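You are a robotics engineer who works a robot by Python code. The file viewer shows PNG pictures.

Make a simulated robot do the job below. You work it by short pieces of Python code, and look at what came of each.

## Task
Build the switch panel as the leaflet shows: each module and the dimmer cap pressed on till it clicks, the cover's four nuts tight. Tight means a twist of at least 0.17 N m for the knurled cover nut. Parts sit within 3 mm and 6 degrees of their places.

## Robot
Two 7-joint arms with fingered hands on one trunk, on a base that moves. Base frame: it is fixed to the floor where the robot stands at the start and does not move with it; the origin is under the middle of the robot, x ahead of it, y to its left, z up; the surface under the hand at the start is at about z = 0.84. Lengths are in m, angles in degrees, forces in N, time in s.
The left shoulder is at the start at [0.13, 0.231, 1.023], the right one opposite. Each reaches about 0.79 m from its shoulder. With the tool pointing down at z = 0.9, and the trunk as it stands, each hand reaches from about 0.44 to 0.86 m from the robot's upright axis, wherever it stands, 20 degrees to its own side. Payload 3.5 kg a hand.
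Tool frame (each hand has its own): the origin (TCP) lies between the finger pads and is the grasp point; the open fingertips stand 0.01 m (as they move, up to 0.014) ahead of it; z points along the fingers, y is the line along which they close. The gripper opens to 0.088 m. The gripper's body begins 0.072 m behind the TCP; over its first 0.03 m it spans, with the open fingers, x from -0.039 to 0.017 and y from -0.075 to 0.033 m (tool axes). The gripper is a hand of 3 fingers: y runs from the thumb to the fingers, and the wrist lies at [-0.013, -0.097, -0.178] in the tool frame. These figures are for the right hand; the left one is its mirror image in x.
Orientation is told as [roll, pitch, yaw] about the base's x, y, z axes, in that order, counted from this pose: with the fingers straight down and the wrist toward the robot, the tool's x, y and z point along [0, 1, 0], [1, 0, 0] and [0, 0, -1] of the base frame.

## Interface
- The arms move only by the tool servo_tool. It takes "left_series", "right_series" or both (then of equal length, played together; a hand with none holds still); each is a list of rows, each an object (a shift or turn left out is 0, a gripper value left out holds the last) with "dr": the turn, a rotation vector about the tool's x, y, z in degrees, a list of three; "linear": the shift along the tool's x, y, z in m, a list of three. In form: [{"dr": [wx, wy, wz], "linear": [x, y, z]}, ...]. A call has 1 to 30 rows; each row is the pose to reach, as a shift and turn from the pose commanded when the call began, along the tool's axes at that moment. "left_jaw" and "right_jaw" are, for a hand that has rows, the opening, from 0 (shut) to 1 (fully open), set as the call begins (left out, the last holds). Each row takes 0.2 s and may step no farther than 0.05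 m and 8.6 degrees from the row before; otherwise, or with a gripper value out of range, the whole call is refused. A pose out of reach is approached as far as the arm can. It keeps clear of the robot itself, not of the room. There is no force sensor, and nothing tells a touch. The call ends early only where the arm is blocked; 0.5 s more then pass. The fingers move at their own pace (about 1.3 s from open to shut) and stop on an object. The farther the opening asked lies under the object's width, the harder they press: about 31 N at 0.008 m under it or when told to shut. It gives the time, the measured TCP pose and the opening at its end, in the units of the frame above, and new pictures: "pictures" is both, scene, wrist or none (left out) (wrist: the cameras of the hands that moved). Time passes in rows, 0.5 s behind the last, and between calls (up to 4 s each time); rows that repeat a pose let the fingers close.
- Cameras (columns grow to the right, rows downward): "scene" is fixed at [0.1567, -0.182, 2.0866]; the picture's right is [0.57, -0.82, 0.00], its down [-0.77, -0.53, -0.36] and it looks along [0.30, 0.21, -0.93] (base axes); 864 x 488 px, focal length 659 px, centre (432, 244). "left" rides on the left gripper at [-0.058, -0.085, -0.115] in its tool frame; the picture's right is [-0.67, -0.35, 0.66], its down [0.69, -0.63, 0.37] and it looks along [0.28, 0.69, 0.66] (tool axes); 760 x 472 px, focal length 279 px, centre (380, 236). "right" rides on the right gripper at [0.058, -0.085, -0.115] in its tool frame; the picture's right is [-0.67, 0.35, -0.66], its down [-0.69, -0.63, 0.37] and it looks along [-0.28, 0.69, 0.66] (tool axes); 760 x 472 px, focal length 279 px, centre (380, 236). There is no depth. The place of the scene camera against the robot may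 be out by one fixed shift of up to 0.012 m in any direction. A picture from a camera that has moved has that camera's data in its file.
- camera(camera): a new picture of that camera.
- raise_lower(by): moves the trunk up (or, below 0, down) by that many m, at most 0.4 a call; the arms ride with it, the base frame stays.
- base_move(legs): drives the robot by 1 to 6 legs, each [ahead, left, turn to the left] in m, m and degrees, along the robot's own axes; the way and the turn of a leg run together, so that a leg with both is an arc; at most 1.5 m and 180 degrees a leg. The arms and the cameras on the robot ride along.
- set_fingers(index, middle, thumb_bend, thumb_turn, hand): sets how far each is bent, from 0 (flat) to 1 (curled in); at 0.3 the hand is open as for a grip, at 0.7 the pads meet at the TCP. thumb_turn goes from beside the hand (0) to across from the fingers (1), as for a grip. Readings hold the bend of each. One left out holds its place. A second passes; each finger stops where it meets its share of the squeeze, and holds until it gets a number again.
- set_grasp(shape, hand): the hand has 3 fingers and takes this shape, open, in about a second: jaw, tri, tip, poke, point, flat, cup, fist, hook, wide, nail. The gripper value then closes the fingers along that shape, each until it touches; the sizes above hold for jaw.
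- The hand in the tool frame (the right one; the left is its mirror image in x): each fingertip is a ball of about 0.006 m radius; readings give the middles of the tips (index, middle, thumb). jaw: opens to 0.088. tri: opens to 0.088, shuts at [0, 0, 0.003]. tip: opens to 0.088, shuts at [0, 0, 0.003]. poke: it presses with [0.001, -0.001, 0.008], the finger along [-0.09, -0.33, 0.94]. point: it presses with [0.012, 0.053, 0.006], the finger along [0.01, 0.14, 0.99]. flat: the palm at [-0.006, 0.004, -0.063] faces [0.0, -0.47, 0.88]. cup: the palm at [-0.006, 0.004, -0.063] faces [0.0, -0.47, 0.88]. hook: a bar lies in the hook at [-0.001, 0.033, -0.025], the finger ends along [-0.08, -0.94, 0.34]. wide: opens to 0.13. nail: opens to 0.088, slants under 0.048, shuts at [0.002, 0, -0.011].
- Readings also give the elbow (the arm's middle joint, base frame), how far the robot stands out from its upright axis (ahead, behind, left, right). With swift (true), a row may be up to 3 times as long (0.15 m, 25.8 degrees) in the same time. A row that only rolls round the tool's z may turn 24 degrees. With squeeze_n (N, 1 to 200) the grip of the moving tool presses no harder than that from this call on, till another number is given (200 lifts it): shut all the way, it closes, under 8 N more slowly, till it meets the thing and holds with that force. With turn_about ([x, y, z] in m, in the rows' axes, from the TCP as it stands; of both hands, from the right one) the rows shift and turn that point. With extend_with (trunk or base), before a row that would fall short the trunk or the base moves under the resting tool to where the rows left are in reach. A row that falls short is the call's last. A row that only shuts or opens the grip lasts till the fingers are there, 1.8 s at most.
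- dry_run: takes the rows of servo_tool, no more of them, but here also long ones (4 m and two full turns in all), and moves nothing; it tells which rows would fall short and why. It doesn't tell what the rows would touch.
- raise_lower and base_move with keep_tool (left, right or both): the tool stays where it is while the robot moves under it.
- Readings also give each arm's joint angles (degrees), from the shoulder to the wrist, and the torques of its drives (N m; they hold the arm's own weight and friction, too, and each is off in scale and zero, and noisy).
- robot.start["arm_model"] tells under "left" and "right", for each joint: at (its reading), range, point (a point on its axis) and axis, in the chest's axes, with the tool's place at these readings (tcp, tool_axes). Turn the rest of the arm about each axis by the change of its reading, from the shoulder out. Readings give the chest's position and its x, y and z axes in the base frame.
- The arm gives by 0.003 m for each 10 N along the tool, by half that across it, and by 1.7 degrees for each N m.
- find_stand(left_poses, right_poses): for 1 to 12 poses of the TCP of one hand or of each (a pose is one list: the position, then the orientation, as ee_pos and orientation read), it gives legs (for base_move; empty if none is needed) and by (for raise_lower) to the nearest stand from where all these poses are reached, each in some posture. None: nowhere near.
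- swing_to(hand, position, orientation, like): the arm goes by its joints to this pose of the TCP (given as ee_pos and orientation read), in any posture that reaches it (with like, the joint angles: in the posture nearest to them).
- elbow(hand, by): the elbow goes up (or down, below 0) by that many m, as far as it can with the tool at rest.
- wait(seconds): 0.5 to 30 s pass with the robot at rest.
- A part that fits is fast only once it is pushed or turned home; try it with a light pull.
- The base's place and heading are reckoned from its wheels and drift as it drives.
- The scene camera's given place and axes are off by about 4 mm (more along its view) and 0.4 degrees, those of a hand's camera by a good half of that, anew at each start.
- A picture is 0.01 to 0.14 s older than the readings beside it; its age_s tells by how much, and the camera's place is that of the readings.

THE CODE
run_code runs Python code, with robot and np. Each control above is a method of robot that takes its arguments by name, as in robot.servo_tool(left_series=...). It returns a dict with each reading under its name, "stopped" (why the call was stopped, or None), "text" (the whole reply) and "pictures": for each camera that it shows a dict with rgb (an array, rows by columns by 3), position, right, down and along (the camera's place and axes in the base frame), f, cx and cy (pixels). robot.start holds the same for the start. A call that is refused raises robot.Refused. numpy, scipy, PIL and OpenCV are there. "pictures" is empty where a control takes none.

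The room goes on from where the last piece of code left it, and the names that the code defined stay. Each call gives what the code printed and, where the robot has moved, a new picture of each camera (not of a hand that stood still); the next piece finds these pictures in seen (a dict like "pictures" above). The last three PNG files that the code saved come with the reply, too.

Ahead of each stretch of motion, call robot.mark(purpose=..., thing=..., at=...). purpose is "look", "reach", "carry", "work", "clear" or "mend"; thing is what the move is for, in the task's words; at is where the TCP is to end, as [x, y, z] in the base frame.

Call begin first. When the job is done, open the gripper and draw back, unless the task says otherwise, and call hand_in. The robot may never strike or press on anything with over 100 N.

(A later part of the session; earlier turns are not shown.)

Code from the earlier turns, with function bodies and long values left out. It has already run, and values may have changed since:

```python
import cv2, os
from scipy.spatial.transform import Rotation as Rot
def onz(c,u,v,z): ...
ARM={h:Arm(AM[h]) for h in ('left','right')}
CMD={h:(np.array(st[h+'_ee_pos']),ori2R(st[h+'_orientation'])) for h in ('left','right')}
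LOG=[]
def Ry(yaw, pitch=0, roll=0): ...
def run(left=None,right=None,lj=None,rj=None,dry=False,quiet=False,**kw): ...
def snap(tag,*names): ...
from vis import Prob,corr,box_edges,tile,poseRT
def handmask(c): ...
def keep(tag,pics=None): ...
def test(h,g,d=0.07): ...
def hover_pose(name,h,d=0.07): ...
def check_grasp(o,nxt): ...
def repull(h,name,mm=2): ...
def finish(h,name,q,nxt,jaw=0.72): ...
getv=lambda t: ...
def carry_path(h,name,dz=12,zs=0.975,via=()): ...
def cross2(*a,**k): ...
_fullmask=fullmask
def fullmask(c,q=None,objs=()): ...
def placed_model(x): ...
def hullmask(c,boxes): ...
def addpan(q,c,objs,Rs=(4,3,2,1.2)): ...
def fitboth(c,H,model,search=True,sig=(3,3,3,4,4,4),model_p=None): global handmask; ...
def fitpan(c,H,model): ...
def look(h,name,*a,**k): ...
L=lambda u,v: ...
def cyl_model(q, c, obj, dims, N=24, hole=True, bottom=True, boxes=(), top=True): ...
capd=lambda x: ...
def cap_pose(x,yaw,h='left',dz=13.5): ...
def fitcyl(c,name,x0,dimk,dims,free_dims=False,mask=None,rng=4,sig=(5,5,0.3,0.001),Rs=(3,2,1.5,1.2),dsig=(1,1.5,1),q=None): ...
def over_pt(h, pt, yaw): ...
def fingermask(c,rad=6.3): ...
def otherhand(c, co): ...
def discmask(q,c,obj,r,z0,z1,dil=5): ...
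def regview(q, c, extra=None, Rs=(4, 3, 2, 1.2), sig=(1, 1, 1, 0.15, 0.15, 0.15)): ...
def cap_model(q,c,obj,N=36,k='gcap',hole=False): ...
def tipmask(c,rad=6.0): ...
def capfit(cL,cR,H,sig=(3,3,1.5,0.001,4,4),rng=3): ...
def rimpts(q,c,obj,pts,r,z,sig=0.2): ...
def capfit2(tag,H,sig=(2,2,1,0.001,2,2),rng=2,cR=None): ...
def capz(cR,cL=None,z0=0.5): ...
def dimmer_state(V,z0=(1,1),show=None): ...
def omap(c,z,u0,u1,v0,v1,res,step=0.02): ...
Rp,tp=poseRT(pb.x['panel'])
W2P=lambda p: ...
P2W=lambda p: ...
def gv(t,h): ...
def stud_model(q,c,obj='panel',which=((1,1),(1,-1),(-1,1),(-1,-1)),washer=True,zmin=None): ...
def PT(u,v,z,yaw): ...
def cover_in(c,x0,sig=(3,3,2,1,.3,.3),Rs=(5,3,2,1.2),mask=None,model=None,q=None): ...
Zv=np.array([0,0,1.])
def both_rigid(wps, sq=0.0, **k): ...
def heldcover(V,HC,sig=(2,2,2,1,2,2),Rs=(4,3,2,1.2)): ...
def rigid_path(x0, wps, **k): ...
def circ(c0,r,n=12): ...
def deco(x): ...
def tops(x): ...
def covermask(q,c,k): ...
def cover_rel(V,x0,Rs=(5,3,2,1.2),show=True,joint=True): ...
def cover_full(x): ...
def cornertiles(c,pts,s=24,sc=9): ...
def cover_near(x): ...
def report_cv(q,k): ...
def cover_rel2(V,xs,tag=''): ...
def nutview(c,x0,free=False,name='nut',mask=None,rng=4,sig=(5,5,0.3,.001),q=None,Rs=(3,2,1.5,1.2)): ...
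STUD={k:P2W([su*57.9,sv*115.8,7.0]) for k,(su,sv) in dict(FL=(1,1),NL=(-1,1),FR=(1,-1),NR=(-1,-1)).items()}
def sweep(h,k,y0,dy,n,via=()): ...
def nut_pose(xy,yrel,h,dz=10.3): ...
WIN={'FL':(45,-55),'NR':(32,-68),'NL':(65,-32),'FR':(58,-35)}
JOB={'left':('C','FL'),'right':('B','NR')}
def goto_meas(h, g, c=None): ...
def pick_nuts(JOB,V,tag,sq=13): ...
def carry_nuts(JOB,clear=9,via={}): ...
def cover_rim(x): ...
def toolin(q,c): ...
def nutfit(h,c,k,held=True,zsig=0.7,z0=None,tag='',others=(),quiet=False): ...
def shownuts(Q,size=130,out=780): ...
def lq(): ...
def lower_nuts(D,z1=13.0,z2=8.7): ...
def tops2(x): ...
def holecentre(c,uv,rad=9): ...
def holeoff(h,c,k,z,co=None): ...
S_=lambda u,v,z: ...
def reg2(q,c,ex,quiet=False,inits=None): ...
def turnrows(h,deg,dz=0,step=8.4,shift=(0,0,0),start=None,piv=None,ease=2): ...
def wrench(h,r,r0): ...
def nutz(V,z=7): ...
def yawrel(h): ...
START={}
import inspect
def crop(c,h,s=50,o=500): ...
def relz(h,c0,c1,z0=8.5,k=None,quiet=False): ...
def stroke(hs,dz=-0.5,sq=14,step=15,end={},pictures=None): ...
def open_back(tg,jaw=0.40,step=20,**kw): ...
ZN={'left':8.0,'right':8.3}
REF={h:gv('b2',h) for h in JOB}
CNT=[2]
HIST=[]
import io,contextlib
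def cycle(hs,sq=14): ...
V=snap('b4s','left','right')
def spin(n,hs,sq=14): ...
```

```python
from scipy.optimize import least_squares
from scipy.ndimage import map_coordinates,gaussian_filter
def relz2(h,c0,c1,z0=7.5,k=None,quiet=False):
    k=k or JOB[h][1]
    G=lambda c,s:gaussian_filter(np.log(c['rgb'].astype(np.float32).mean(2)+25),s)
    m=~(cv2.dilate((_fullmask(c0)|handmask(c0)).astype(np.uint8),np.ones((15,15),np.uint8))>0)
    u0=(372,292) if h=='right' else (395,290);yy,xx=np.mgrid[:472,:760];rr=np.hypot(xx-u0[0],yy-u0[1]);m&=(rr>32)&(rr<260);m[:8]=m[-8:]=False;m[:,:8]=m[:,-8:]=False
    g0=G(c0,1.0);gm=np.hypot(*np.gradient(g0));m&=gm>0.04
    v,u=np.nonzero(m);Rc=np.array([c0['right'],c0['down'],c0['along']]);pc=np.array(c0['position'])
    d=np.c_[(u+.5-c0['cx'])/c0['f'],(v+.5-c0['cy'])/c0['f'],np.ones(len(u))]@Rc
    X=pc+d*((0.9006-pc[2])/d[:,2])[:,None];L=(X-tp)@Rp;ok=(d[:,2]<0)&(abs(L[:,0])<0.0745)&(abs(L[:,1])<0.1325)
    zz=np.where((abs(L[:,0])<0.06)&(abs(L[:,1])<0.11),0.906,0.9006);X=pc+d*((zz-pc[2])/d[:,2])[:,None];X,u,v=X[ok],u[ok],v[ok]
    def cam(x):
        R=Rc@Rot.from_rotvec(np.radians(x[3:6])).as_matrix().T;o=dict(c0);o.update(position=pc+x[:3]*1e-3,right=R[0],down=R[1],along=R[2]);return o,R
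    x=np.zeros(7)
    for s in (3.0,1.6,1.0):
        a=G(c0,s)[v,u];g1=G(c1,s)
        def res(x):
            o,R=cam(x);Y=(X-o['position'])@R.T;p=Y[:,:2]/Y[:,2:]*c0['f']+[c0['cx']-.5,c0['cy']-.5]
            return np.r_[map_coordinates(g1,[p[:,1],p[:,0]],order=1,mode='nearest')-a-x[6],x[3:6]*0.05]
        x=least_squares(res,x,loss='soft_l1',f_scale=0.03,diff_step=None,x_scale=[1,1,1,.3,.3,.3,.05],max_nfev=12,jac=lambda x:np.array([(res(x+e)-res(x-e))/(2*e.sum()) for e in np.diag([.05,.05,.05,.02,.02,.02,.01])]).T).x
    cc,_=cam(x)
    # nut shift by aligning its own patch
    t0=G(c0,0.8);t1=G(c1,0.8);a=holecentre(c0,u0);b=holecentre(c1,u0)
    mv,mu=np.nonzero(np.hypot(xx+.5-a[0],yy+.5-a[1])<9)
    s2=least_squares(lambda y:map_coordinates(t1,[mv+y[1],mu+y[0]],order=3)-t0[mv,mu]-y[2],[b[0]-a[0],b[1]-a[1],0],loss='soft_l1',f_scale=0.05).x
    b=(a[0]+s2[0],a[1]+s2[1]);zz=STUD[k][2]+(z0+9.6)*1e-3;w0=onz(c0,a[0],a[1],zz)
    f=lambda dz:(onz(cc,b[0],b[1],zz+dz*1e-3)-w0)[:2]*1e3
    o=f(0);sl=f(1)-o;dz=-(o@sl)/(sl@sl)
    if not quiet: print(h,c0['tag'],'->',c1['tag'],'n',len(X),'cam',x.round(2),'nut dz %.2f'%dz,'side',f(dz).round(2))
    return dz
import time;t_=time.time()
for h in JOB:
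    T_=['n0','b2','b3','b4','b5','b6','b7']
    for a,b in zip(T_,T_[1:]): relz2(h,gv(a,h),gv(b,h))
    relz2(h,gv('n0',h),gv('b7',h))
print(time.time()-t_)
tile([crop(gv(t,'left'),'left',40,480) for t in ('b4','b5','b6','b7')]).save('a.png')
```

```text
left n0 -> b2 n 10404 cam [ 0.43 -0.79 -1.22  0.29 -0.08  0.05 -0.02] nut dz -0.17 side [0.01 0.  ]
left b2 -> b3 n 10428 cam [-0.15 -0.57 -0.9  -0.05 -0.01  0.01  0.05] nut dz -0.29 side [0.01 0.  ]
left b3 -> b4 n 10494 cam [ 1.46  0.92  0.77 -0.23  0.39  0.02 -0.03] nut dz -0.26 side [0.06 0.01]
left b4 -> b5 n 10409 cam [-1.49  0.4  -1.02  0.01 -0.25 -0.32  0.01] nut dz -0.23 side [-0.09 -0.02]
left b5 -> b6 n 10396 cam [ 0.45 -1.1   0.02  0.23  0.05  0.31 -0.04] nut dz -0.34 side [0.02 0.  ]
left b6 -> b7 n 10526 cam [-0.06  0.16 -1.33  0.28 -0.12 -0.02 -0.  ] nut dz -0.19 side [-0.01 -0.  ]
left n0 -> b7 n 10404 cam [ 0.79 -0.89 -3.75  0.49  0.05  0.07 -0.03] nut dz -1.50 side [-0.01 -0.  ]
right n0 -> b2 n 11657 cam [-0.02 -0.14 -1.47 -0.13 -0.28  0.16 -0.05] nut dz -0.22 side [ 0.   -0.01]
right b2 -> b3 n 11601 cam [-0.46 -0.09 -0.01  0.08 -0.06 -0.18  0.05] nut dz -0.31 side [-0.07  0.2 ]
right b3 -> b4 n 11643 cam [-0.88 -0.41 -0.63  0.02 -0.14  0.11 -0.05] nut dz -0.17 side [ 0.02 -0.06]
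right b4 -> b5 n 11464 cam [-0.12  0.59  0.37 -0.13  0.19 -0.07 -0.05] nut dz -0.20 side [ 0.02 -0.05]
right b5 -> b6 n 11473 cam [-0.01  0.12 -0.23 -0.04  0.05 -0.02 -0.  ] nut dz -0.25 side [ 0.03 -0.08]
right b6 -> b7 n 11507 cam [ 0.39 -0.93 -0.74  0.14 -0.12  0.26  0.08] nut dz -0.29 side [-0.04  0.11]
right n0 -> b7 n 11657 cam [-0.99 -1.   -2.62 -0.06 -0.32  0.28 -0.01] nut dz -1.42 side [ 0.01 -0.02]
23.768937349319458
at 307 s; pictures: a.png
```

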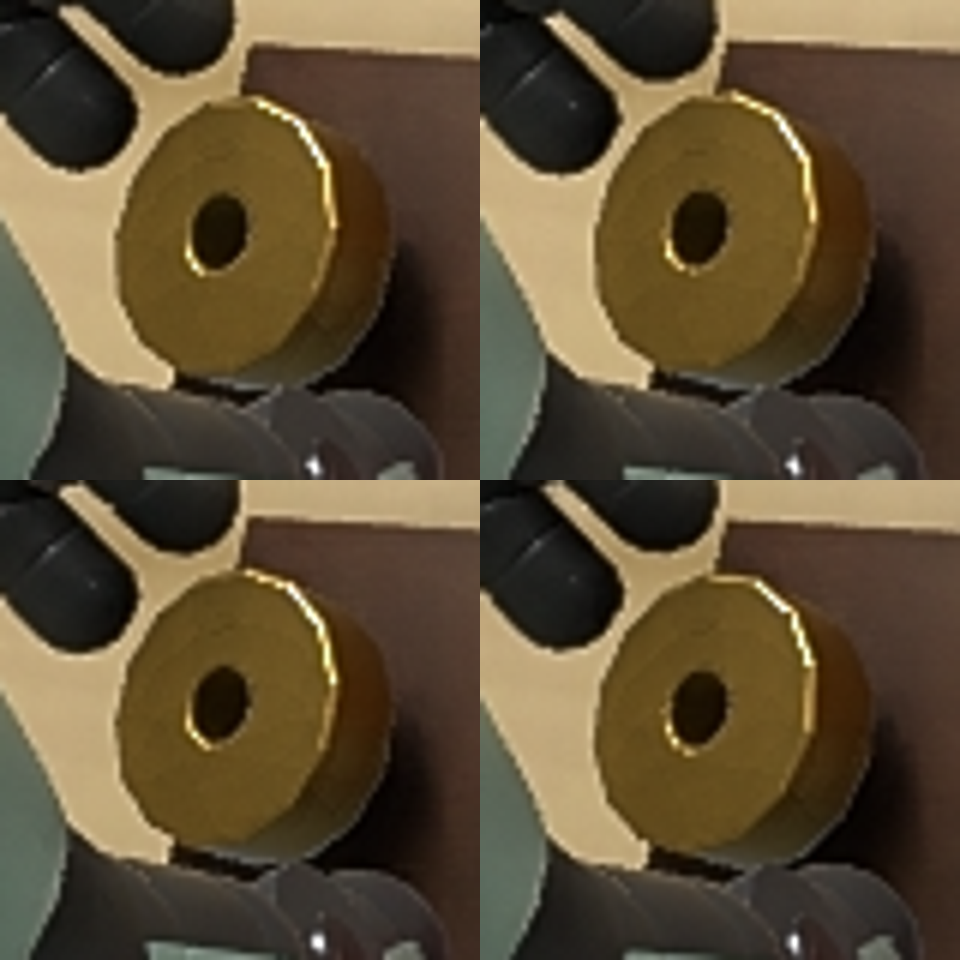

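```python
relz=relz2;ZN={'left':7.1,'right':7.1}
def spin(n,hs,sq=14):
    prev={h:-0.25 for h in hs}
    for _ in range(n):
        o,r=cycle(hs,sq)
        if r['stopped'] or any(o[h]>-0.1 or o[h]+prev[h]>-0.3 for h in hs): print('stop');break
        prev=o
    tile([crop(REF[h],h) for h in hs]).save('a.png')
spin(4,['left','right'])
O=nutz(REF,6)
```

```text
8 left t 313.9 dz -0.30 z 6.80 yaw [0.1, -0.1, -34.9] w 0.0178 tau [0.13, -0.73, 0.07, -0.06] tips x [-4.8, 10.6, -0.8] err [-0.6 -0.7  0.2]
8 right t 313.9 dz -0.22 z 6.88 yaw [0.0, -0.2, -42.3] w 0.0192 tau [-2.0, 0.1, -0.66, -0.02] tips x [5.4, -9.2, -0.3] err [ 1.  -1.5 -2. ]
9 left t 320.6 dz -0.38 z 6.42 yaw [0.0, -0.1, -34.9] w 0.0159 tau [-0.16, -0.4, -0.12, -0.08] tips x [-4.9, 9.6, 0.8] err [-0.2 -0.8  0.8]
9 right t 320.6 dz -0.27 z 6.61 yaw [0.1, -0.2, -42.4] w 0.0165 tau [-1.7, 0.47, -0.44, -0.03] tips x [4.8, -8.9, 0.4] err [ 0.2 -0.6 -1.2]
10 left t 327.0 dz -0.25 z 6.18 yaw [-0.3, -0.3, -34.8] w 0.0148 tau [1.95, 0.22, 0.05, 0.03] tips x [-6.3, 10.3, 0.7] err [ 0.1  1.  -0.4]
10 right t 327.0 dz -0.23 z 6.38 yaw [0.1, 0.0, -42.1] w 0.0184 tau [-1.88, 0.47, -0.34, -0.03] tips x [5.1, -8.5, 0.1] err [ 1.2  0.6 -1.8]
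11 left t 333.6 dz -0.18 z 6.00 yaw [0.1, -0.1, -35.1] w 0.0175 tau [2.34, 0.55, 0.86, 0.08] tips x [-5.0, 9.2, 0.0] err [-0.5  1.7 -1. ]
11 right t 333.6 dz -0.28 z 6.09 yaw [-0.1, 0.1, -41.9] w 0.0181 tau [-3.46, -0.24, -0.14, 0.06] tips x [5.4, -8.8, -0.5] err [ 0.3 -0.5 -1.2]
left FL px 395.2 293.0 offset at z=6.0 [-0.25  0.54] | nearest the axis at z=6.58 [-0.32  0.05] | TCP vs stud [-0.2  2.1 14. ]
right NR px 370.2 291.2 offset at z=6.0 [0.07 0.19] | nearest the axis at z=6.07 [0.01 0.19] | TCP vs stud [ 0.3  0.9 14.5]
at 334 s; pictures: scene, a.png
```

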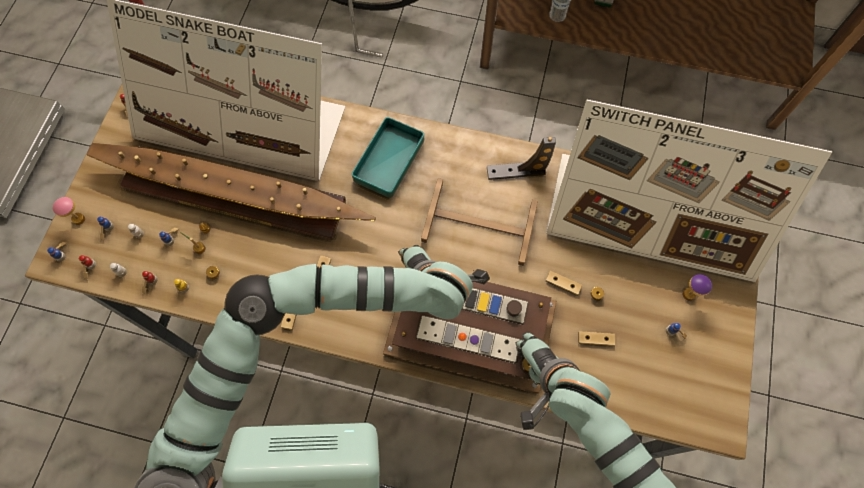

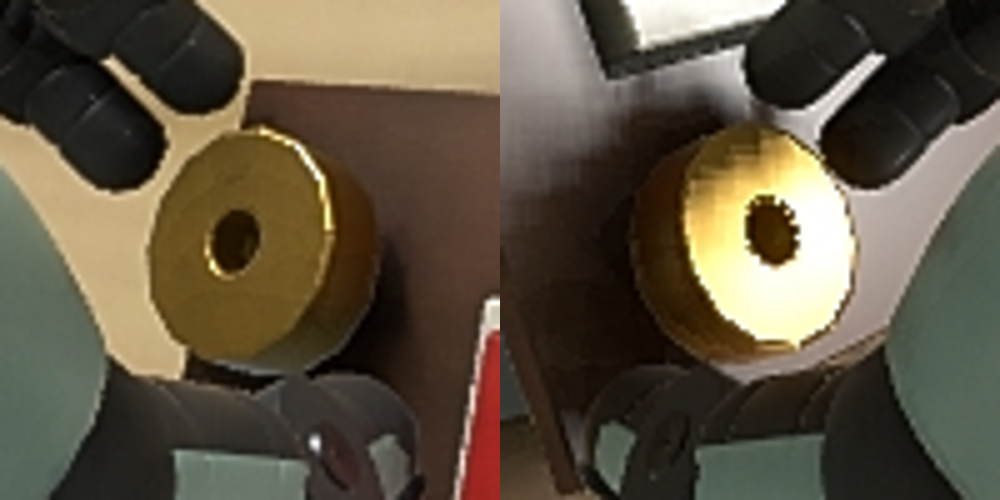

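```python
spin(4,['left','right'])
O=nutz(REF,5)
```

```text
12 left t 339.8 dz -0.24 z 5.75 yaw [-0.2, -0.1, -34.9] w 0.0175 tau [1.77, 0.4, 0.32, 0.06] tips x [-4.6, 9.0, -0.2] err [-0.7  1.4 -0.9]
12 right t 339.8 dz -0.19 z 5.91 yaw [0.5, 0.0, -42.0] w 0.0152 tau [-3.5, -0.39, -0.16, 0.1] tips x [4.8, -9.9, -0.2] err [-0.5  0.6 -1.4]
13 left t 346.4 dz -0.20 z 5.56 yaw [-0.1, -0.4, -34.7] w 0.0175 tau [2.34, 0.51, 0.55, 0.11] tips x [-3.3, 9.8, -0.3] err [-0.2  1.5 -0.5]
13 right t 346.4 dz -0.17 z 5.73 yaw [0.2, -0.1, -41.9] w 0.016 tau [-3.75, -0.54, -0.45, 0.08] tips x [5.2, -8.8, -0.2] err [ 0.6 -0.3 -2.2]
14 left t 352.6 dz -0.21 z 5.35 yaw [0.0, -0.2, -34.9] w 0.0186 tau [2.19, 0.5, 0.53, 0.06] tips x [-5.1, 8.6, -0.6] err [-0.8  0.2  0.5]
14 right t 352.6 dz -0.25 z 5.48 yaw [0.4, -0.1, -41.9] w 0.0168 tau [-3.9, -0.66, -0.25, 0.16] tips x [6.7, -9.8, -0.6] err [ 0.2 -0.3 -1.3]
15 left t 359.1 dz -0.19 z 5.16 yaw [0.3, -0.2, -34.7] w 0.016 tau [0.83, -0.16, -0.1, -0.02] tips x [-3.7, 10.3, -2.3] err [-0.2 -0.3 -0.2]
15 right t 359.1 dz 0.12 z 5.60 yaw [0.1, 0.2, -41.9] w 0.0171 tau [-3.64, -0.28, -0.39, 0.03] tips x [5.0, -9.8, -1.5] err [-0.2 -0.3 -1.4]
stop
left FL px 394.3 293.0 offset at z=5.0 [-0.22  0.52] | nearest the axis at z=5.55 [-0.29  0.04] | TCP vs stud [-0.1  1.6 12.8]
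right NR px 371.8 291.0 offset at z=5.0 [0.45 0.23] | nearest the axis at z=5.48 [0.01 0.24] | TCP vs stud [ 0.2  1.1 12.9]
at 359 s; pictures: scene, a.png
```

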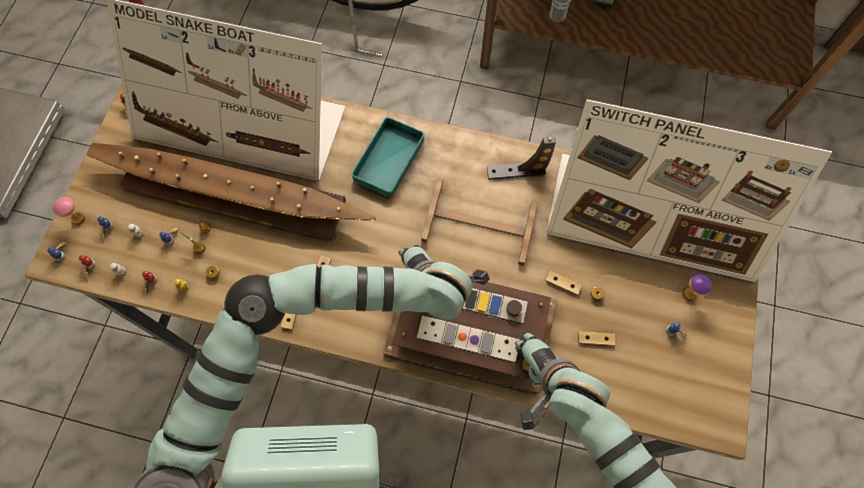

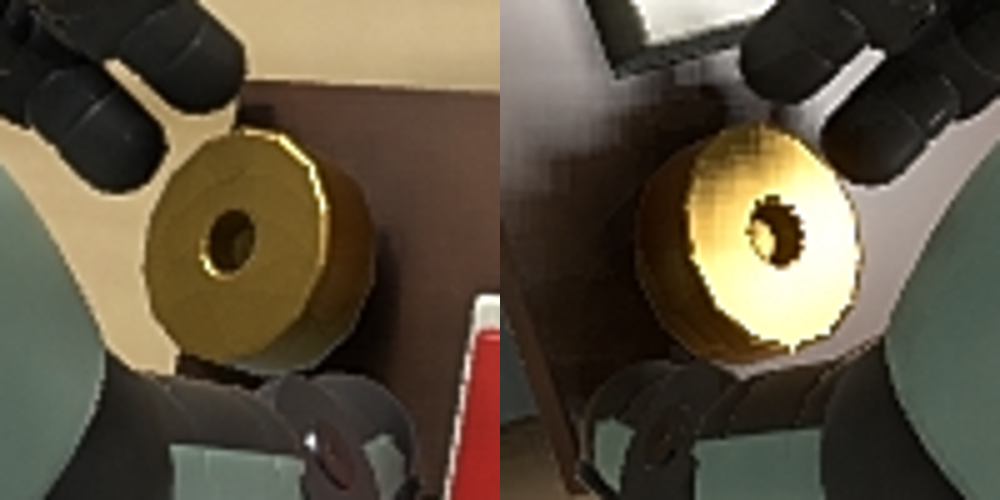

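```python
def bgcam(h,c0,c1):
    G=lambda c,s:gaussian_filter(np.log(c['rgb'].astype(np.float32).mean(2)+25),s)
    m=~(cv2.dilate((_fullmask(c0)|handmask(c0)).astype(np.uint8),np.ones((15,15),np.uint8))>0)
    u0=(372,292) if h=='right' else (395,290);yy,xx=np.mgrid[:472,:760];rr=np.hypot(xx-u0[0],yy-u0[1]);m&=(rr>32)&(rr<260);m[:8]=m[-8:]=False;m[:,:8]=m[:,-8:]=False
    g0=G(c0,1.0);gm=np.hypot(*np.gradient(g0));m&=gm>0.04
    v,u=np.nonzero(m);Rc=np.array([c0['right'],c0['down'],c0['along']]);pc=np.array(c0['position'])
    d=np.c_[(u+.5-c0['cx'])/c0['f'],(v+.5-c0['cy'])/c0['f'],np.ones(len(u))]@Rc
    X=pc+d*((0.9006-pc[2])/d[:,2])[:,None];L=(X-tp)@Rp;ok=(d[:,2]<0)&(abs(L[:,0])<0.0745)&(abs(L[:,1])<0.1325)
    zz=np.where((abs(L[:,0])<0.06)&(abs(L[:,1])<0.11),0.906,0.9006);X=pc+d*((zz-pc[2])/d[:,2])[:,None];X,u,v=X[ok][::2],u[ok][::2],v[ok][::2]
    def cam(x):
        R=Rc@Rot.from_rotvec(np.radians(x[3:6])).as_matrix().T;o=dict(c0);o.update(position=pc+x[:3]*1e-3,right=R[0],down=R[1],along=R[2]);return o,R
    x=np.zeros(7)
    for s in (3.0,1.6,1.0):
        a=G(c0,s)[v,u];g1=G(c1,s)
        def res(x):
            o,R=cam(x);Y=(X-o['position'])@R.T;p=Y[:,:2]/Y[:,2:]*c0['f']+[c0['cx']-.5,c0['cy']-.5]
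            return np.r_[map_coordinates(g1,[p[:,1],p[:,0]],order=1,mode='nearest')-a-x[6],x[3:6]*0.05]
        x=least_squares(res,x,loss='soft_l1',f_scale=0.03,x_scale=[1,1,1,.3,.3,.3,.05],max_nfev=12,jac=lambda x:np.array([(res(x+e)-res(x-e))/(2*e.sum()) for e in np.diag([.05,.05,.05,.02,.02,.02,.01])]).T).x
    return cam(x)[0]
def prj(c,X):
    Y=(X-c['position'])@np.array([c['right'],c['down'],c['along']]).T;return Y[...,:2]/Y[...,2:]*c['f']+[c['cx'],c['cy']]
def rimfit(h,c,cam,w0,r0=11.7):
    # radius of the top face's rim by angle, in the plane of w0; returns centre, radius, 12-gon phase, amplitude
    g=np.sqrt(c['rgb'].astype(np.float32));th=np.radians(np.arange(0,360,2.));rs=np.arange(r0-1.6,r0+1.61,0.05);w=np.array(w0,float)
    tm=tipmask(c)
    for it in range(3):
        X=w+1e-3*rs[None,:,None]*np.stack([np.cos(th),np.sin(th),0*th],1)[:,None,:];p=prj(cam,X)-.5
        I=np.stack([map_coordinates(g[...,j],[p[...,1],p[...,0]],order=3) for j in range(3)],-1)
        D_=np.linalg.norm(gaussian_filter(np.gradient(I,axis=1),(0.7,3,0),mode=('wrap','nearest','nearest')),axis=2)
        j=D_.argmax(1);r=rs[j];ok=(j>3)&(j<len(rs)-4)
        A=np.c_[np.ones_like(th),np.cos(th),np.sin(th),np.cos(12*th),np.sin(12*th),np.cos(2*th),np.sin(2*th)]
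        s=least_squares(lambda y:np.r_[(A@y-r)[ok],y[5:]*2],[r0,0,0,0,0,0,0],loss='cauchy',f_scale=0.15).x;w[:2]+=s[1:3]*1e-3
    return w,s[0],np.degrees(np.arctan2(s[4],s[3]))/12%30,np.hypot(s[3],s[4]),(th,r,A@s)
def relz3(h,c0,c1,z0=6,k=None,quiet=False):
    k=k or JOB[h][1];cc=bgcam(h,c0,c1);zz=STUD[k][2]+(z0+9.6)*1e-3
    def ctr(c,cam):
        u,v=holecentre(c,(372,292) if h=='right' else (395,290))[:2];w,r,ph,am,_=rimfit(h,c,cam,onz(cam,u,v,zz));return w,r,ph,am
    a=ctr(c0,c0);b=ctr(c1,cc);d=b[0]-cc['position'];sl=d[:2]/d[2];o=(b[0]-a[0])[:2]*1e3;dz=-(o@sl)/(sl@sl)
    if not quiet: print(h,c0['tag'],'->',c1['tag'],'dz %.2f'%dz,'side',(o+sl*dz).round(2),'r %.2f %.2f'%(a[1],b[1]),'phase %.1f %.1f'%(a[2],b[2]),'cw mod 30: %.1f'%((a[2]-b[2])%30),'amp %.2f %.2f'%(a[3],b[3]))
    return dz
for h in JOB:
    T_=['b9','b10','b11','b12','b13','b14','b15']
    for a,b in zip(T_,T_[1:]): relz3(h,gv(a,h),gv(b,h))
tile([crop(gv(t,h),h,30,360) for h in JOB for t in ('b12','b13','b14','b15')],4).save('a.png')
```

```text
left b9 -> b10 dz -0.27 side [-0.02 -0.  ] r 12.55 12.53 phase 20.7 23.8 cw mod 30: 26.9 amp 0.04 0.02
left b10 -> b11 dz -0.18 side [-0.01 -0.  ] r 12.45 12.44 phase 24.6 24.0 cw mod 30: 0.6 amp 0.03 0.02
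left b11 -> b12 dz -0.29 side [0. 0.] r 12.40 12.37 phase 24.5 17.5 cw mod 30: 7.0 amp 0.02 0.02
left b12 -> b13 dz -0.21 side [0. 0.] r 12.42 12.41 phase 17.7 19.5 cw mod 30: 28.2 amp 0.02 0.03
left b13 -> b14 dz -0.20 side [-0.06 -0.01] r 12.43 12.43 phase 20.0 29.4 cw mod 30: 20.5 amp 0.03 0.03
left b14 -> b15 dz -0.19 side [0. 0.] r 12.47 12.45 phase 29.9 21.1 cw mod 30: 8.8 amp 0.04 0.01
right b9 -> b10 dz -0.35 side [ 0.06 -0.16] r 11.78 11.69 phase 5.9 3.9 cw mod 30: 1.9 amp 0.06 0.05
right b10 -> b11 dz -0.20 side [-0.05  0.15] r 11.68 11.72 phase 3.5 8.9 cw mod 30: 24.6 amp 0.06 0.02
right b11 -> b12 dz -0.24 side [ 0.13 -0.37] r 11.72 11.56 phase 9.1 0.9 cw mod 30: 8.2 amp 0.03 0.02
right b12 -> b13 dz -0.33 side [-0.07  0.18] r 11.53 11.56 phase 1.8 16.9 cw mod 30: 14.9 amp 0.02 0.03
right b13 -> b14 dz -0.24 side [-0.02  0.05] r 11.52 11.58 phase 18.1 0.1 cw mod 30: 18.0 amp 0.02 0.03
right b14 -> b15 dz -0.14 side [ 0.1  -0.28] r 11.65 11.51 phase 28.9 18.3 cw mod 30: 10.6 amp 0.03 0.04
at 359 s; pictures: a.png
```

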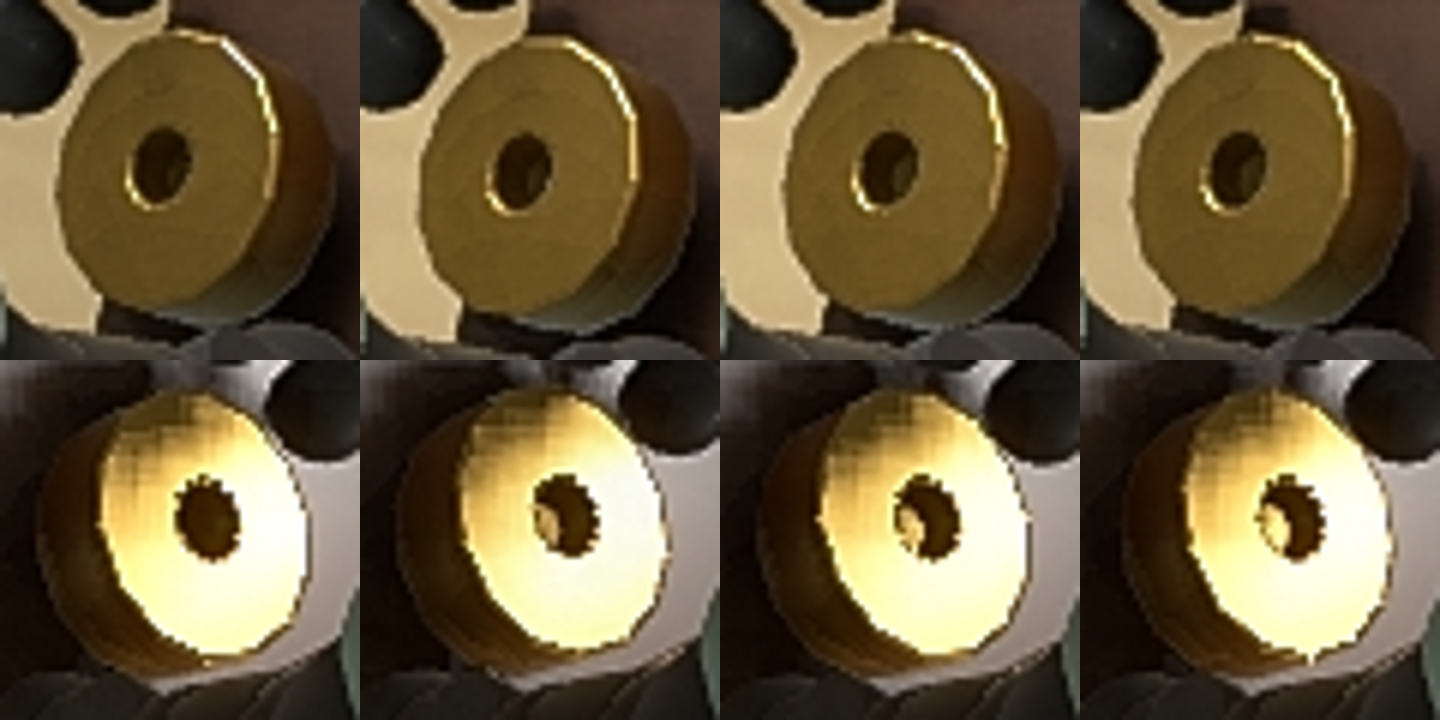

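```python
for h in JOB:
    S_a=np.zeros(30)
    for t in ['b9','b10','b11','b12','b13','b14','b15']:
        c=gv(t,h);zz=STUD[JOB[h][1]][2]+15.6e-3;u,v=holecentre(c,(372,292) if h=='right' else (395,290))[:2]
        w,r,ph,am,(th,rr,fit)=rimfit(h,c,c,onz(c,u,v,zz));e=np.clip(rr-fit,-.5,.5)
        S_a+=np.array([abs((e*np.exp(1j*n*th)).mean())*2 for n in range(30)])/7
    print(h,S_a.round(2))
```

```text
left [0.06 0.07 0.06 0.06 0.1  0.06 0.06 0.05 0.03 0.04 0.04 0.03 0.03 0.02 0.11 0.02 0.03 0.02 0.02 0.02 0.02 0.02 0.02 0.02 0.02 0.01 0.02 0.01 0.02
 0.01]
right [0.08 0.05 0.05 0.14 0.12 0.05 0.05 0.05 0.05 0.06 0.05 0.03 0.04 0.03 0.1  0.05 0.04 0.03 0.03 0.03 0.04 0.02 0.02 0.03 0.03 0.02 0.02 0.02 0.03
 0.03]
at 359 s; pictures: none, as the robot has not moved
```

```python
s_=inspect.getsource(rimfit).replace('12*th','14*th').replace('/12%30','/14%(360/14)');exec(s_)
def relz3(h,c0,c1,z0=6,k=None,quiet=False):
    k=k or JOB[h][1];cc=bgcam(h,c0,c1);zz=STUD[k][2]+(z0+9.6)*1e-3
    def ctr(c,cam):
        u,v=(370.5,291.5) if h=='right' else (395,293)
        try: u,v=holecentre(c,(372,292) if h=='right' else (395,290))[:2]
        except Exception: pass
        w,r,ph,am,_=rimfit(h,c,cam,onz(cam,u,v,zz),r0=11.9);return w,r,ph,am
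    a=ctr(c0,c0);b=ctr(c1,cc);d=b[0]-cc['position'];sl=d[:2]/d[2];o=(b[0]-a[0])[:2]*1e3;dz=-(o@sl)/(sl@sl);PH[h]=(a[2]-b[2])%(360/14)
    if not quiet: print(h,c0['tag'],'->',c1['tag'],'dz %.2f'%dz,'side',(o+sl*dz).round(2),'r %.2f %.2f'%(a[1],b[1]),'phase %.1f %.1f'%(a[2],b[2]),'cw mod 25.7: %.1f'%PH[h],'amp %.2f %.2f'%(a[3],b[3]))
    return dz
PH={}
for h in JOB:
    T_=['n0']+['b%d'%i for i in range(2,16)]
    for a,b in zip(T_,T_[1:]): relz3(h,gv(a,h),gv(b,h))
```

```text
left n0 -> b2 dz -0.13 side [0. 0.] r 12.75 12.74 phase 10.6 15.2 cw mod 25.7: 21.2 amp 0.10 0.14
left b2 -> b3 dz -0.30 side [0.03 0.01] r 12.71 12.67 phase 15.2 13.3 cw mod 25.7: 1.9 amp 0.13 0.11
left b3 -> b4 dz -0.26 side [-0.04 -0.01] r 12.57 12.56 phase 13.2 18.0 cw mod 25.7: 20.9 amp 0.11 0.13
left b4 -> b5 dz -0.19 side [-0.01 -0.  ] r 12.62 12.61 phase 18.1 18.5 cw mod 25.7: 25.3 amp 0.12 0.13
left b5 -> b6 dz -0.33 side [-0. -0.] r 12.63 12.59 phase 18.4 23.4 cw mod 25.7: 20.7 amp 0.13 0.15
left b6 -> b7 dz -0.20 side [-0.01 -0.  ] r 12.49 12.49 phase 23.2 5.8 cw mod 25.7: 17.4 amp 0.15 0.13
left b7 -> b8 dz -0.28 side [0.02 0.  ] r 12.60 12.56 phase 5.8 9.9 cw mod 25.7: 21.6 amp 0.12 0.13
left b8 -> b9 dz -0.38 side [0.01 0.  ] r 12.55 12.49 phase 10.3 13.9 cw mod 25.7: 22.1 amp 0.13 0.11
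left b9 -> b10 dz -0.27 side [-0.03 -0.01] r 12.55 12.53 phase 13.8 18.2 cw mod 25.7: 21.3 amp 0.11 0.13
left b10 -> b11 dz -0.17 side [0.01 0.  ] r 12.45 12.44 phase 18.3 20.1 cw mod 25.7: 23.8 amp 0.14 0.13
left b11 -> b12 dz -0.30 side [-0.02 -0.  ] r 12.40 12.36 phase 20.1 2.2 cw mod 25.7: 17.9 amp 0.13 0.13
left b12 -> b13 dz -0.22 side [0.02 0.  ] r 12.42 12.41 phase 2.2 11.9 cw mod 25.7: 16.0 amp 0.13 0.12
left b13 -> b14 dz -0.18 side [-0.03 -0.01] r 12.43 12.43 phase 11.5 23.8 cw mod 25.7: 13.4 amp 0.12 0.14
left b14 -> b15 dz -0.21 side [-0.01 -0.  ] r 12.47 12.44 phase 23.8 4.0 cw mod 25.7: 19.8 amp 0.14 0.12
right n0 -> b2 dz -0.12 side [-0.01  0.03] r 11.92 11.88 phase 10.1 19.2 cw mod 25.7: 16.6 amp 0.11 0.07
right b2 -> b3 dz -0.30 side [-0.02  0.07] r 11.92 11.85 phase 19.2 7.4 cw mod 25.7: 11.8 amp 0.07 0.13
right b3 -> b4 dz -0.19 side [ 0.01 -0.01] r 11.84 11.86 phase 7.4 23.4 cw mod 25.7: 9.7 amp 0.12 0.06
right b4 -> b5 dz -0.24 side [ 0.01 -0.03] r 11.89 11.95 phase 23.6 5.8 cw mod 25.7: 17.8 amp 0.06 0.11
right b5 -> b6 dz -0.09 side [ 0.03 -0.08] r 11.89 11.81 phase 5.9 17.8 cw mod 25.7: 13.8 amp 0.12 0.05
right b6 -> b7 dz -0.45 side [-0.01  0.02] r 11.84 11.78 phase 17.7 4.7 cw mod 25.7: 13.0 amp 0.06 0.12
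right b7 -> b8 dz -0.08 side [-0.02  0.05] r 11.79 11.84 phase 4.9 22.2 cw mod 25.7: 8.5 amp 0.12 0.08
right b8 -> b9 dz -0.33 side [-0.02  0.07] r 11.73 11.69 phase 22.2 7.2 cw mod 25.7: 14.9 amp 0.08 0.07
right b9 -> b10 dz -0.36 side [ 0.04 -0.12] r 11.78 11.70 phase 7.3 17.2 cw mod 25.7: 15.8 amp 0.07 0.15
right b10 -> b11 dz -0.22 side [-0.04  0.1 ] r 11.69 11.71 phase 17.1 23.4 cw mod 25.7: 19.5 amp 0.14 0.14
right b11 -> b12 dz -0.24 side [ 0.13 -0.36] r 11.72 11.56 phase 23.4 5.4 cw mod 25.7: 18.0 amp 0.14 0.11
right b12 -> b13 dz -0.30 side [-0.05  0.15] r 11.53 11.55 phase 5.5 14.1 cw mod 25.7: 17.1 amp 0.11 0.13
right b13 -> b14 dz -0.26 side [-0.  0.] r 11.52 11.56 phase 14.0 4.2 cw mod 25.7: 9.8 amp 0.13 0.13
right b14 -> b15 dz -0.17 side [ 0.08 -0.23] r 11.64 11.54 phase 4.2 17.4 cw mod 25.7: 12.5 amp 0.13 0.17
at 359 s; pictures: none, as the robot has not moved
```

```python
relz=relz3;ZN={'left':5.2,'right':5.3};LOWER={'left':0,'right':0}
def cycle(hs,sq=14):
    CNT[0]+=1;i=CNT[0]
    with contextlib.redirect_stdout(io.StringIO()) as f_:
        r=stroke(hs,sq=sq,pictures='wrist')
        for h in hs: START[h]=START[h]-Zv*LOWER[h]*1e-3
        rb=open_back({h:START[h] for h in hs},pictures='wrist')
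    txt=[l for l in f_.getvalue().split('\n') if l and 'joints allow' not in l]
    if txt: print(txt)
    keep('e%d'%i,r['pictures']);V=keep('b%d'%i,rb['pictures']);out={}
    for h in hs:
        dz=relz(h,REF[h],V[h],ZN[h],quiet=True);ZN[h]+=dz;REF[h]=V[h];out[h]=dz;HIST.append((i,h,r,dz))
        print(i,h,'t',rb['t'],'dz %.2f z %.2f ph %.1f'%(dz,ZN[h],PH[h]),'yaw',r[h+'_orientation'],'w',r[h+'_width'],'tau',r[h+'_joint torques'][3:],'tips x',[round(t[0]*1e3,1) for t in r[h+'_fingertips']],'err',((np.array(rb[h+'_ee_pos'])-START[h])*1e3).round(1))
    return out,r
def spin(n,hs,sq=14):
    prev={h:-0.25 for h in hs}
    for _ in range(n):
        o,r=cycle(hs,sq)
        if r['stopped'] or any(o[h]>-0.1 or o[h]+prev[h]>-0.3 for h in hs): print('stop');break
        prev=o
    tile([crop(gv(t+'%d'%CNT[0],h),h) for t in 'eb' for h in hs]).save('a.png')
spin(2,['left','right'])
```

```text
16 left t 365.9 dz -0.22 z 4.98 ph 21.5 yaw [0.1, -0.2, -35.0] w 0.016 tau [0.02, -0.64, -0.57, -0.15] tips x [-6.1, 10.5, -5.1] err [ 1.2  0.9 -0.2]
16 right t 365.9 dz -0.04 z 5.26 ph 12.7 yaw [0.0, 0.2, -42.1] w 0.0172 tau [-3.02, -0.37, -0.65, 0.13] tips x [4.4, -9.9, -0.8] err [ 0.2  0.7 -2.6]
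stop
at 366 s; pictures: scene, a.png
```

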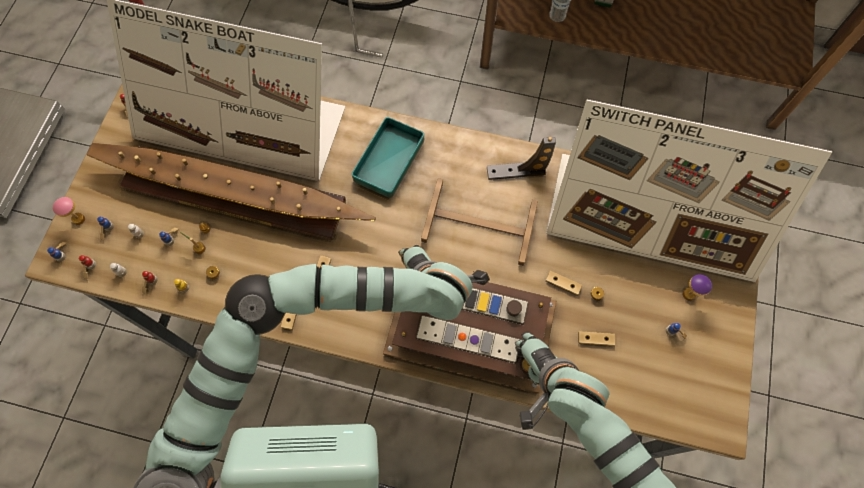

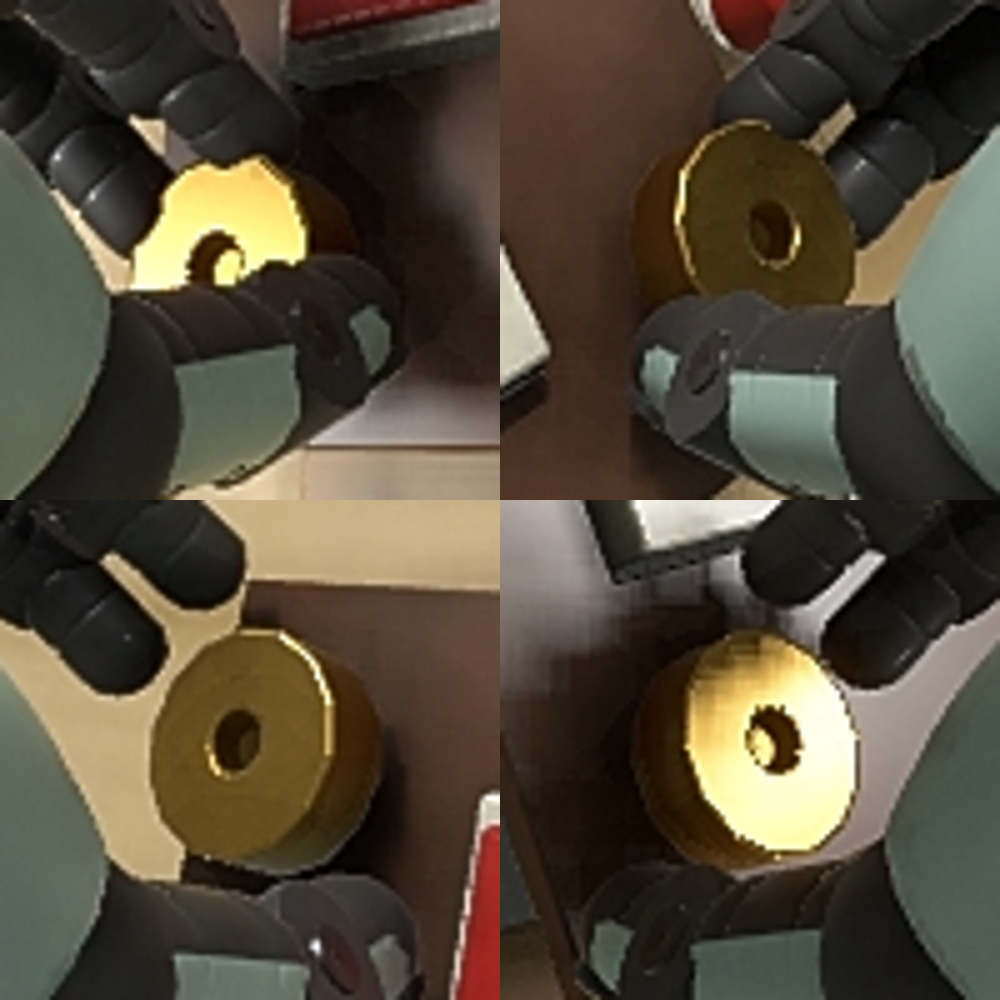

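```python
def twist(h,r,tau0,show=True):
    CR_=np.array(r['chest axes']).T
    p,R,pts_,axs=ARM[h].fk(r[h+'_joint angles']);J=np.vstack([CR_@np.cross(axs,p-pts_).T,CR_@axs.T])
    dt=np.array(r[h+'_joint torques'])-tau0;wgt=np.array([.4,.4,.3,.2,.07,.07,.02])
    A=np.vstack([J.T/wgt[:,None],np.diag([0.05,0.05,0.05,12,12,0.1])]);w=np.linalg.lstsq(A,np.r_[dt/wgt,np.zeros(6)],rcond=None)[0]
    C=np.linalg.inv(A.T@A)
    return w,np.sqrt(np.diag(C))
for h in JOB:
    Hs=[x for x in HIST if x[1]==h];tau0=np.mean([x[2][h+'_joint torques'] for x in Hs if x[0]<=14],0)
    for i,_,r,dz in Hs:
        w,sd=twist(h,r,tau0);print(h,i,'F',w[:3].round(1),'M',w[3:].round(2),'tips x',[round(t[0]*1e3,1) for t in r[h+'_fingertips']],r[h+'_bend'])
    print(sd.round(3))
for h in JOB:
    for a in ('b12','b13','b14','b15'): relz3(h,gv(a,h),gv('b16',h),5.5)
```

```text
left 3 F [ 1.1 -0.3 -0.8] M [-0.01 -0.02  0.02] tips x [-4.7, 9.7, 0.2] [0.63, 0.63, 0.62, 1.0]
left 4 F [ 0.4  1.5 -1.7] M [-0.    0.05 -0.01] tips x [-5.8, 9.5, -0.6] [0.62, 0.63, 0.63, 1.0]
left 5 F [ 2.3 -0.3  2. ] M [-0.02  0.04 -0.02] tips x [-3.8, 10.3, -0.9] [0.62, 0.64, 0.63, 1.0]
left 6 F [-0.9 -0.  -0.1] M [0.02 0.02 0.02] tips x [-3.5, 8.4, -0.1] [0.62, 0.64, 0.63, 1.0]
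left 7 F [ 0.1 -1.   0.4] M [-0.01 -0.03  0.03] tips x [-5.5, 10.1, -0.8] [0.62, 0.64, 0.61, 1.0]
left 8 F [3.1 2.6 1.3] M [ 0.   -0.    0.01] tips x [-4.8, 10.6, -0.8] [0.63, 0.63, 0.62, 1.0]
left 9 F [1.5 3.9 0.1] M [-0.13  0.07 -0.09] tips x [-4.9, 9.6, 0.8] [0.63, 0.63, 0.62, 1.0]
left 10 F [-2.1  0.4 -2. ] M [ 0.06 -0.07  0.07] tips x [-6.3, 10.3, 0.7] [0.63, 0.64, 0.61, 1.0]
left 11 F [-0.9 -2.7  1.9] M [ 0.02 -0.01 -0.05] tips x [-5.0, 9.2, 0.0] [0.63, 0.64, 0.61, 1.0]
left 12 F [-1.1 -1.1 -1.4] M [0.04 0.   0.02] tips x [-4.6, 9.0, -0.2] [0.62, 0.64, 0.61, 1.0]
left 13 F [-1.2 -2.5 -1.5] M [ 0.06 -0.04  0.06] tips x [-3.3, 9.8, -0.3] [0.62, 0.64, 0.61, 1.0]
left 14 F [-2.4 -0.5  1.9] M [-0.02 -0.01 -0.03] tips x [-5.1, 8.6, -0.6] [0.63, 0.64, 0.61, 1.0]
left 15 F [ 0.1  2.  -1.7] M [-0.   -0.01  0.03] tips x [-3.7, 10.3, -2.3] [0.62, 0.63, 0.61, 1.0]
left 16 F [-0.7  6.8  2.2] M [-0.07  0.01 -0.05] tips x [-6.1, 10.5, -5.1] [0.65, 0.64, 0.62, 0.99]
[0.666 0.515 0.613 0.072 0.078 0.05 ]
right 3 F [ 1.5  1.9 -1.5] M [-0.02  0.04  0.07] tips x [5.5, -8.9, -0.5] [0.63, 0.63, 0.6, 1.0]
right 4 F [-1.8 -1.4 -0.5] M [-0.   -0.02 -0.  ] tips x [5.7, -8.5, 0.6] [0.63, 0.63, 0.61, 1.0]
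right 5 F [-3.  -0.9  0.2] M [-0.   -0.02 -0.06] tips x [4.5, -9.9, 0.9] [0.63, 0.63, 0.61, 1.0]
right 6 F [-0.6 -1.5  1.2] M [ 0.   -0.   -0.04] tips x [5.5, -8.8, 0.8] [0.64, 0.63, 0.61, 1.0]
right 7 F [-2.1 -1.6  1.2] M [ 0.01 -0.03 -0.01] tips x [5.1, -9.4, 0.0] [0.63, 0.63, 0.61, 1.0]
right 8 F [-0.7 -2.4 -0.1] M [-0.   -0.1   0.04] tips x [5.4, -9.2, -0.3] [0.63, 0.63, 0.61, 1.0]
right 9 F [-2.7 -2.   0.4] M [ 0.   -0.07 -0.02] tips x [4.8, -8.9, 0.4] [0.63, 0.63, 0.61, 1.0]
right 10 F [-2.2 -1.5 -0.2] M [-0.   -0.03 -0.02] tips x [5.1, -8.5, 0.1] [0.63, 0.63, 0.61, 1.0]
right 11 F [1.6 2.7 0.4] M [-0.    0.08  0.01] tips x [5.4, -8.8, -0.5] [0.63, 0.64, 0.6, 1.0]
right 12 F [ 3.   2.5 -1.4] M [0.   0.05 0.01] tips x [4.8, -9.9, -0.2] [0.62, 0.64, 0.61, 1.0]
right 13 F [3.1 1.4 0.6] M [0.01 0.06 0.04] tips x [5.2, -8.8, -0.2] [0.63, 0.64, 0.62, 1.0]
right 14 F [ 3.9  2.9 -0.4] M [ 0.    0.05 -0.01] tips x [6.7, -9.8, -0.6] [0.63, 0.64, 0.62, 1.0]
right 15 F [ 2.8  1.  -0.9] M [-0.01  0.1   0.03] tips x [5.0, -9.8, -1.5] [0.62, 0.64, 0.62, 1.0]
right 16 F [ 2.6 -1.1 -1.2] M [-0.01 -0.06 -0.05] tips x [4.4, -9.9, -0.8] [0.63, 0.64, 0.61, 1.0]
[0.585 0.62  0.842 0.081 0.072 0.053]
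left b12 -> b16 dz -0.80 side [-0.01 -0.  ] r 12.47 12.39 phase 2.2 8.5 cw mod 25.7: 19.4 amp 0.13 0.10
left b13 -> b16 dz -0.58 side [-0.02 -0.  ] r 12.49 12.42 phase 11.5 8.1 cw mod 25.7: 3.4 amp 0.12 0.11
left b14 -> b16 dz -0.36 side [0.01 0.  ] r 12.52 12.46 phase 23.8 8.2 cw mod 25.7: 15.6 amp 0.14 0.11
left b15 -> b16 dz -0.21 side [0.02 0.  ] r 12.39 12.35 phase 3.9 8.3 cw mod 25.7: 21.3 amp 0.12 0.10
right b12 -> b16 dz -0.78 side [-0.04  0.11] r 11.59 11.61 phase 5.6 4.5 cw mod 25.7: 1.0 amp 0.12 0.10
right b13 -> b16 dz -0.51 side [-0.    0.01] r 11.57 11.58 phase 13.9 4.8 cw mod 25.7: 9.1 amp 0.14 0.10
right b14 -> b16 dz -0.26 side [-0.01  0.03] r 11.69 11.65 phase 4.1 4.6 cw mod 25.7: 25.2 amp 0.13 0.10
right b15 -> b16 dz -0.05 side [-0.08  0.22] r 11.61 11.66 phase 17.5 4.7 cw mod 25.7: 12.8 amp 0.17 0.10
at 366 s; pictures: none, as the robot has not moved
```

```python
def turn_to(tg,sq=20,close=False,step=12,dz=0,pictures='wrist'):
    a={}
    for h,y in tg.items():
        a[h]=([CMD[h]] if close else [])+turnrows(h,y-yawrel(h),dz=dz,step=step,ease=1.5);a[h[0]+'j']=0
    with contextlib.redirect_stdout(io.StringIO()):
        r=run(**a,squeeze_n=sq,quiet=True,pictures=pictures)
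    for h in tg: print(h,'t',r['t'],'yaw cmd %.1f'%(yawrel(h)+21),r[h+'_orientation'],'tips',(np.array(r[h+'_fingertips'])*1e3).round(1).tolist(),'tau',r[h+'_joint torques'][3:],'err',((np.array(r[h+'_ee_pos'])-CMD[h][0])*1e3).round(1),r['stopped'])
    return r
robot.mark(purpose='work',thing='cover nut',at=CMD['left'][0].tolist())
ims=[];RS=[]
for j,(yl,yr) in enumerate([(12,2),(-22,-30),(-56,-63)]):
    r=turn_to({'left':yl,'right':yr},close=j==0);RS.append(r);V=keep('i17_%d'%j,r['pictures']);ims+=[crop(V[h],h,45,400) for h in JOB]
    if min(r[h+'_fingertips'][2][0] for h in JOB)<-0.003: break
tile(ims).save('a.png')
```

```text
left t 368.4 yaw cmd 33.0 [0.1, -0.2, 33.6] tips [[-6.8, 13.8, 2.9], [9.2, 10.9, 3.1], [-7.7, -14.3, 2.1]] tau [-0.18, -0.39, 0.17, -0.06] err [-1.5  2.  -0.3] None
right t 368.4 yaw cmd 23.0 [0.3, 0.2, 23.0] tips [[5.0, 12.8, 2.8], [-10.6, 14.0, 3.0], [-2.8, -15.5, 2.5]] tau [-3.43, -0.48, -0.57, 0.05] err [ 0.9  0.6 -0.3] None
at 368 s; pictures: scene, right, left, a.png
```

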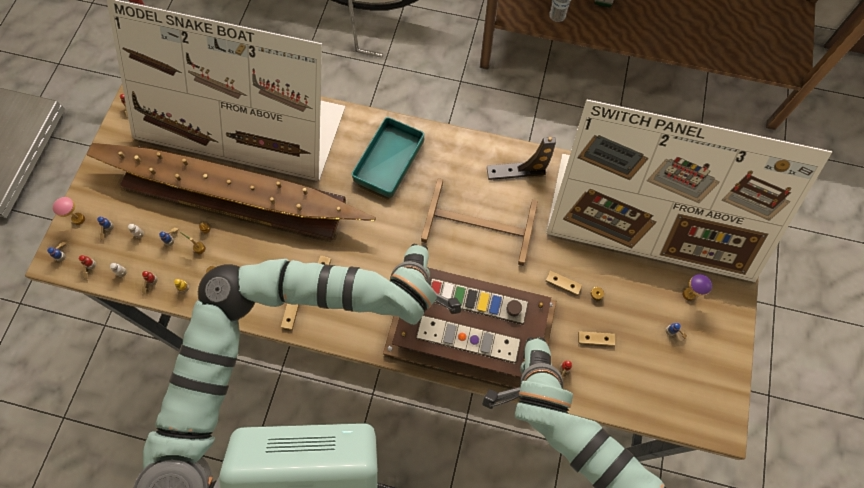

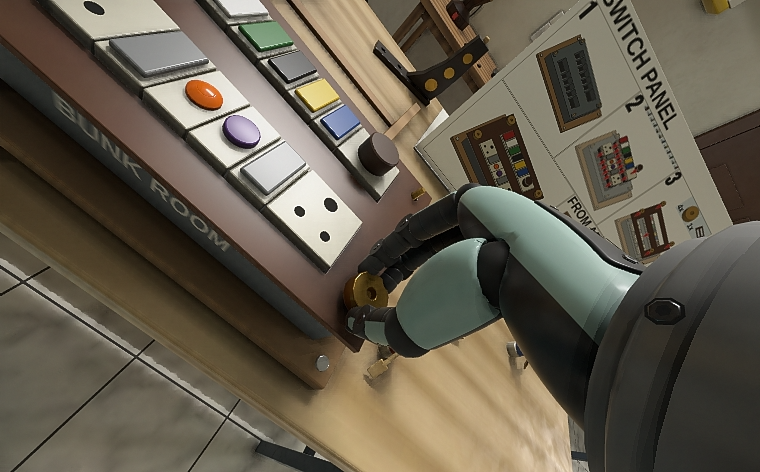

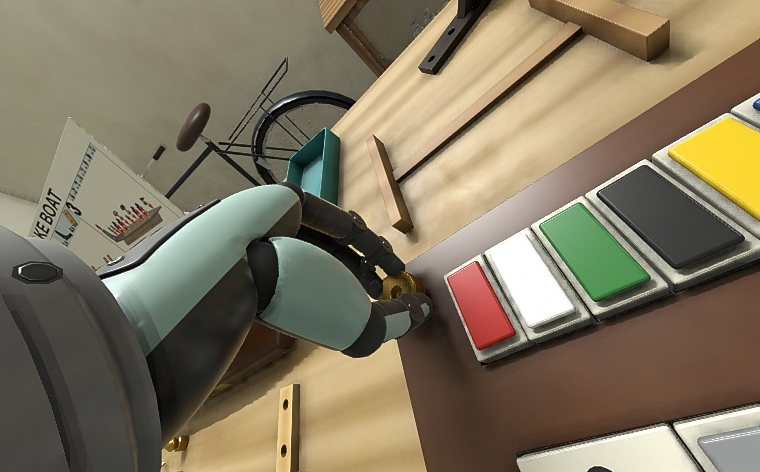

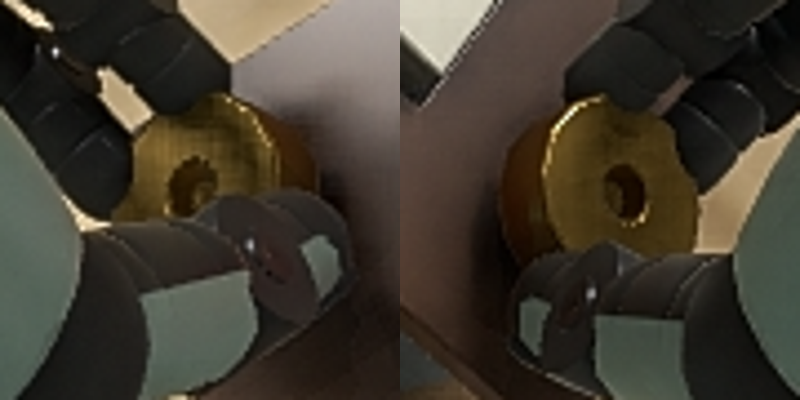

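```python
print(len(LOG)); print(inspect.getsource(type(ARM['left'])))
```

```text
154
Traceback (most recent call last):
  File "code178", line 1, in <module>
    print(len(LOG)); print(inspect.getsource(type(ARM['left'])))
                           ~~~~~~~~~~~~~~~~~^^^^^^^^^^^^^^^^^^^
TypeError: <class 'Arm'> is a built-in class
at 368 s; pictures: none, as the robot has not moved
```

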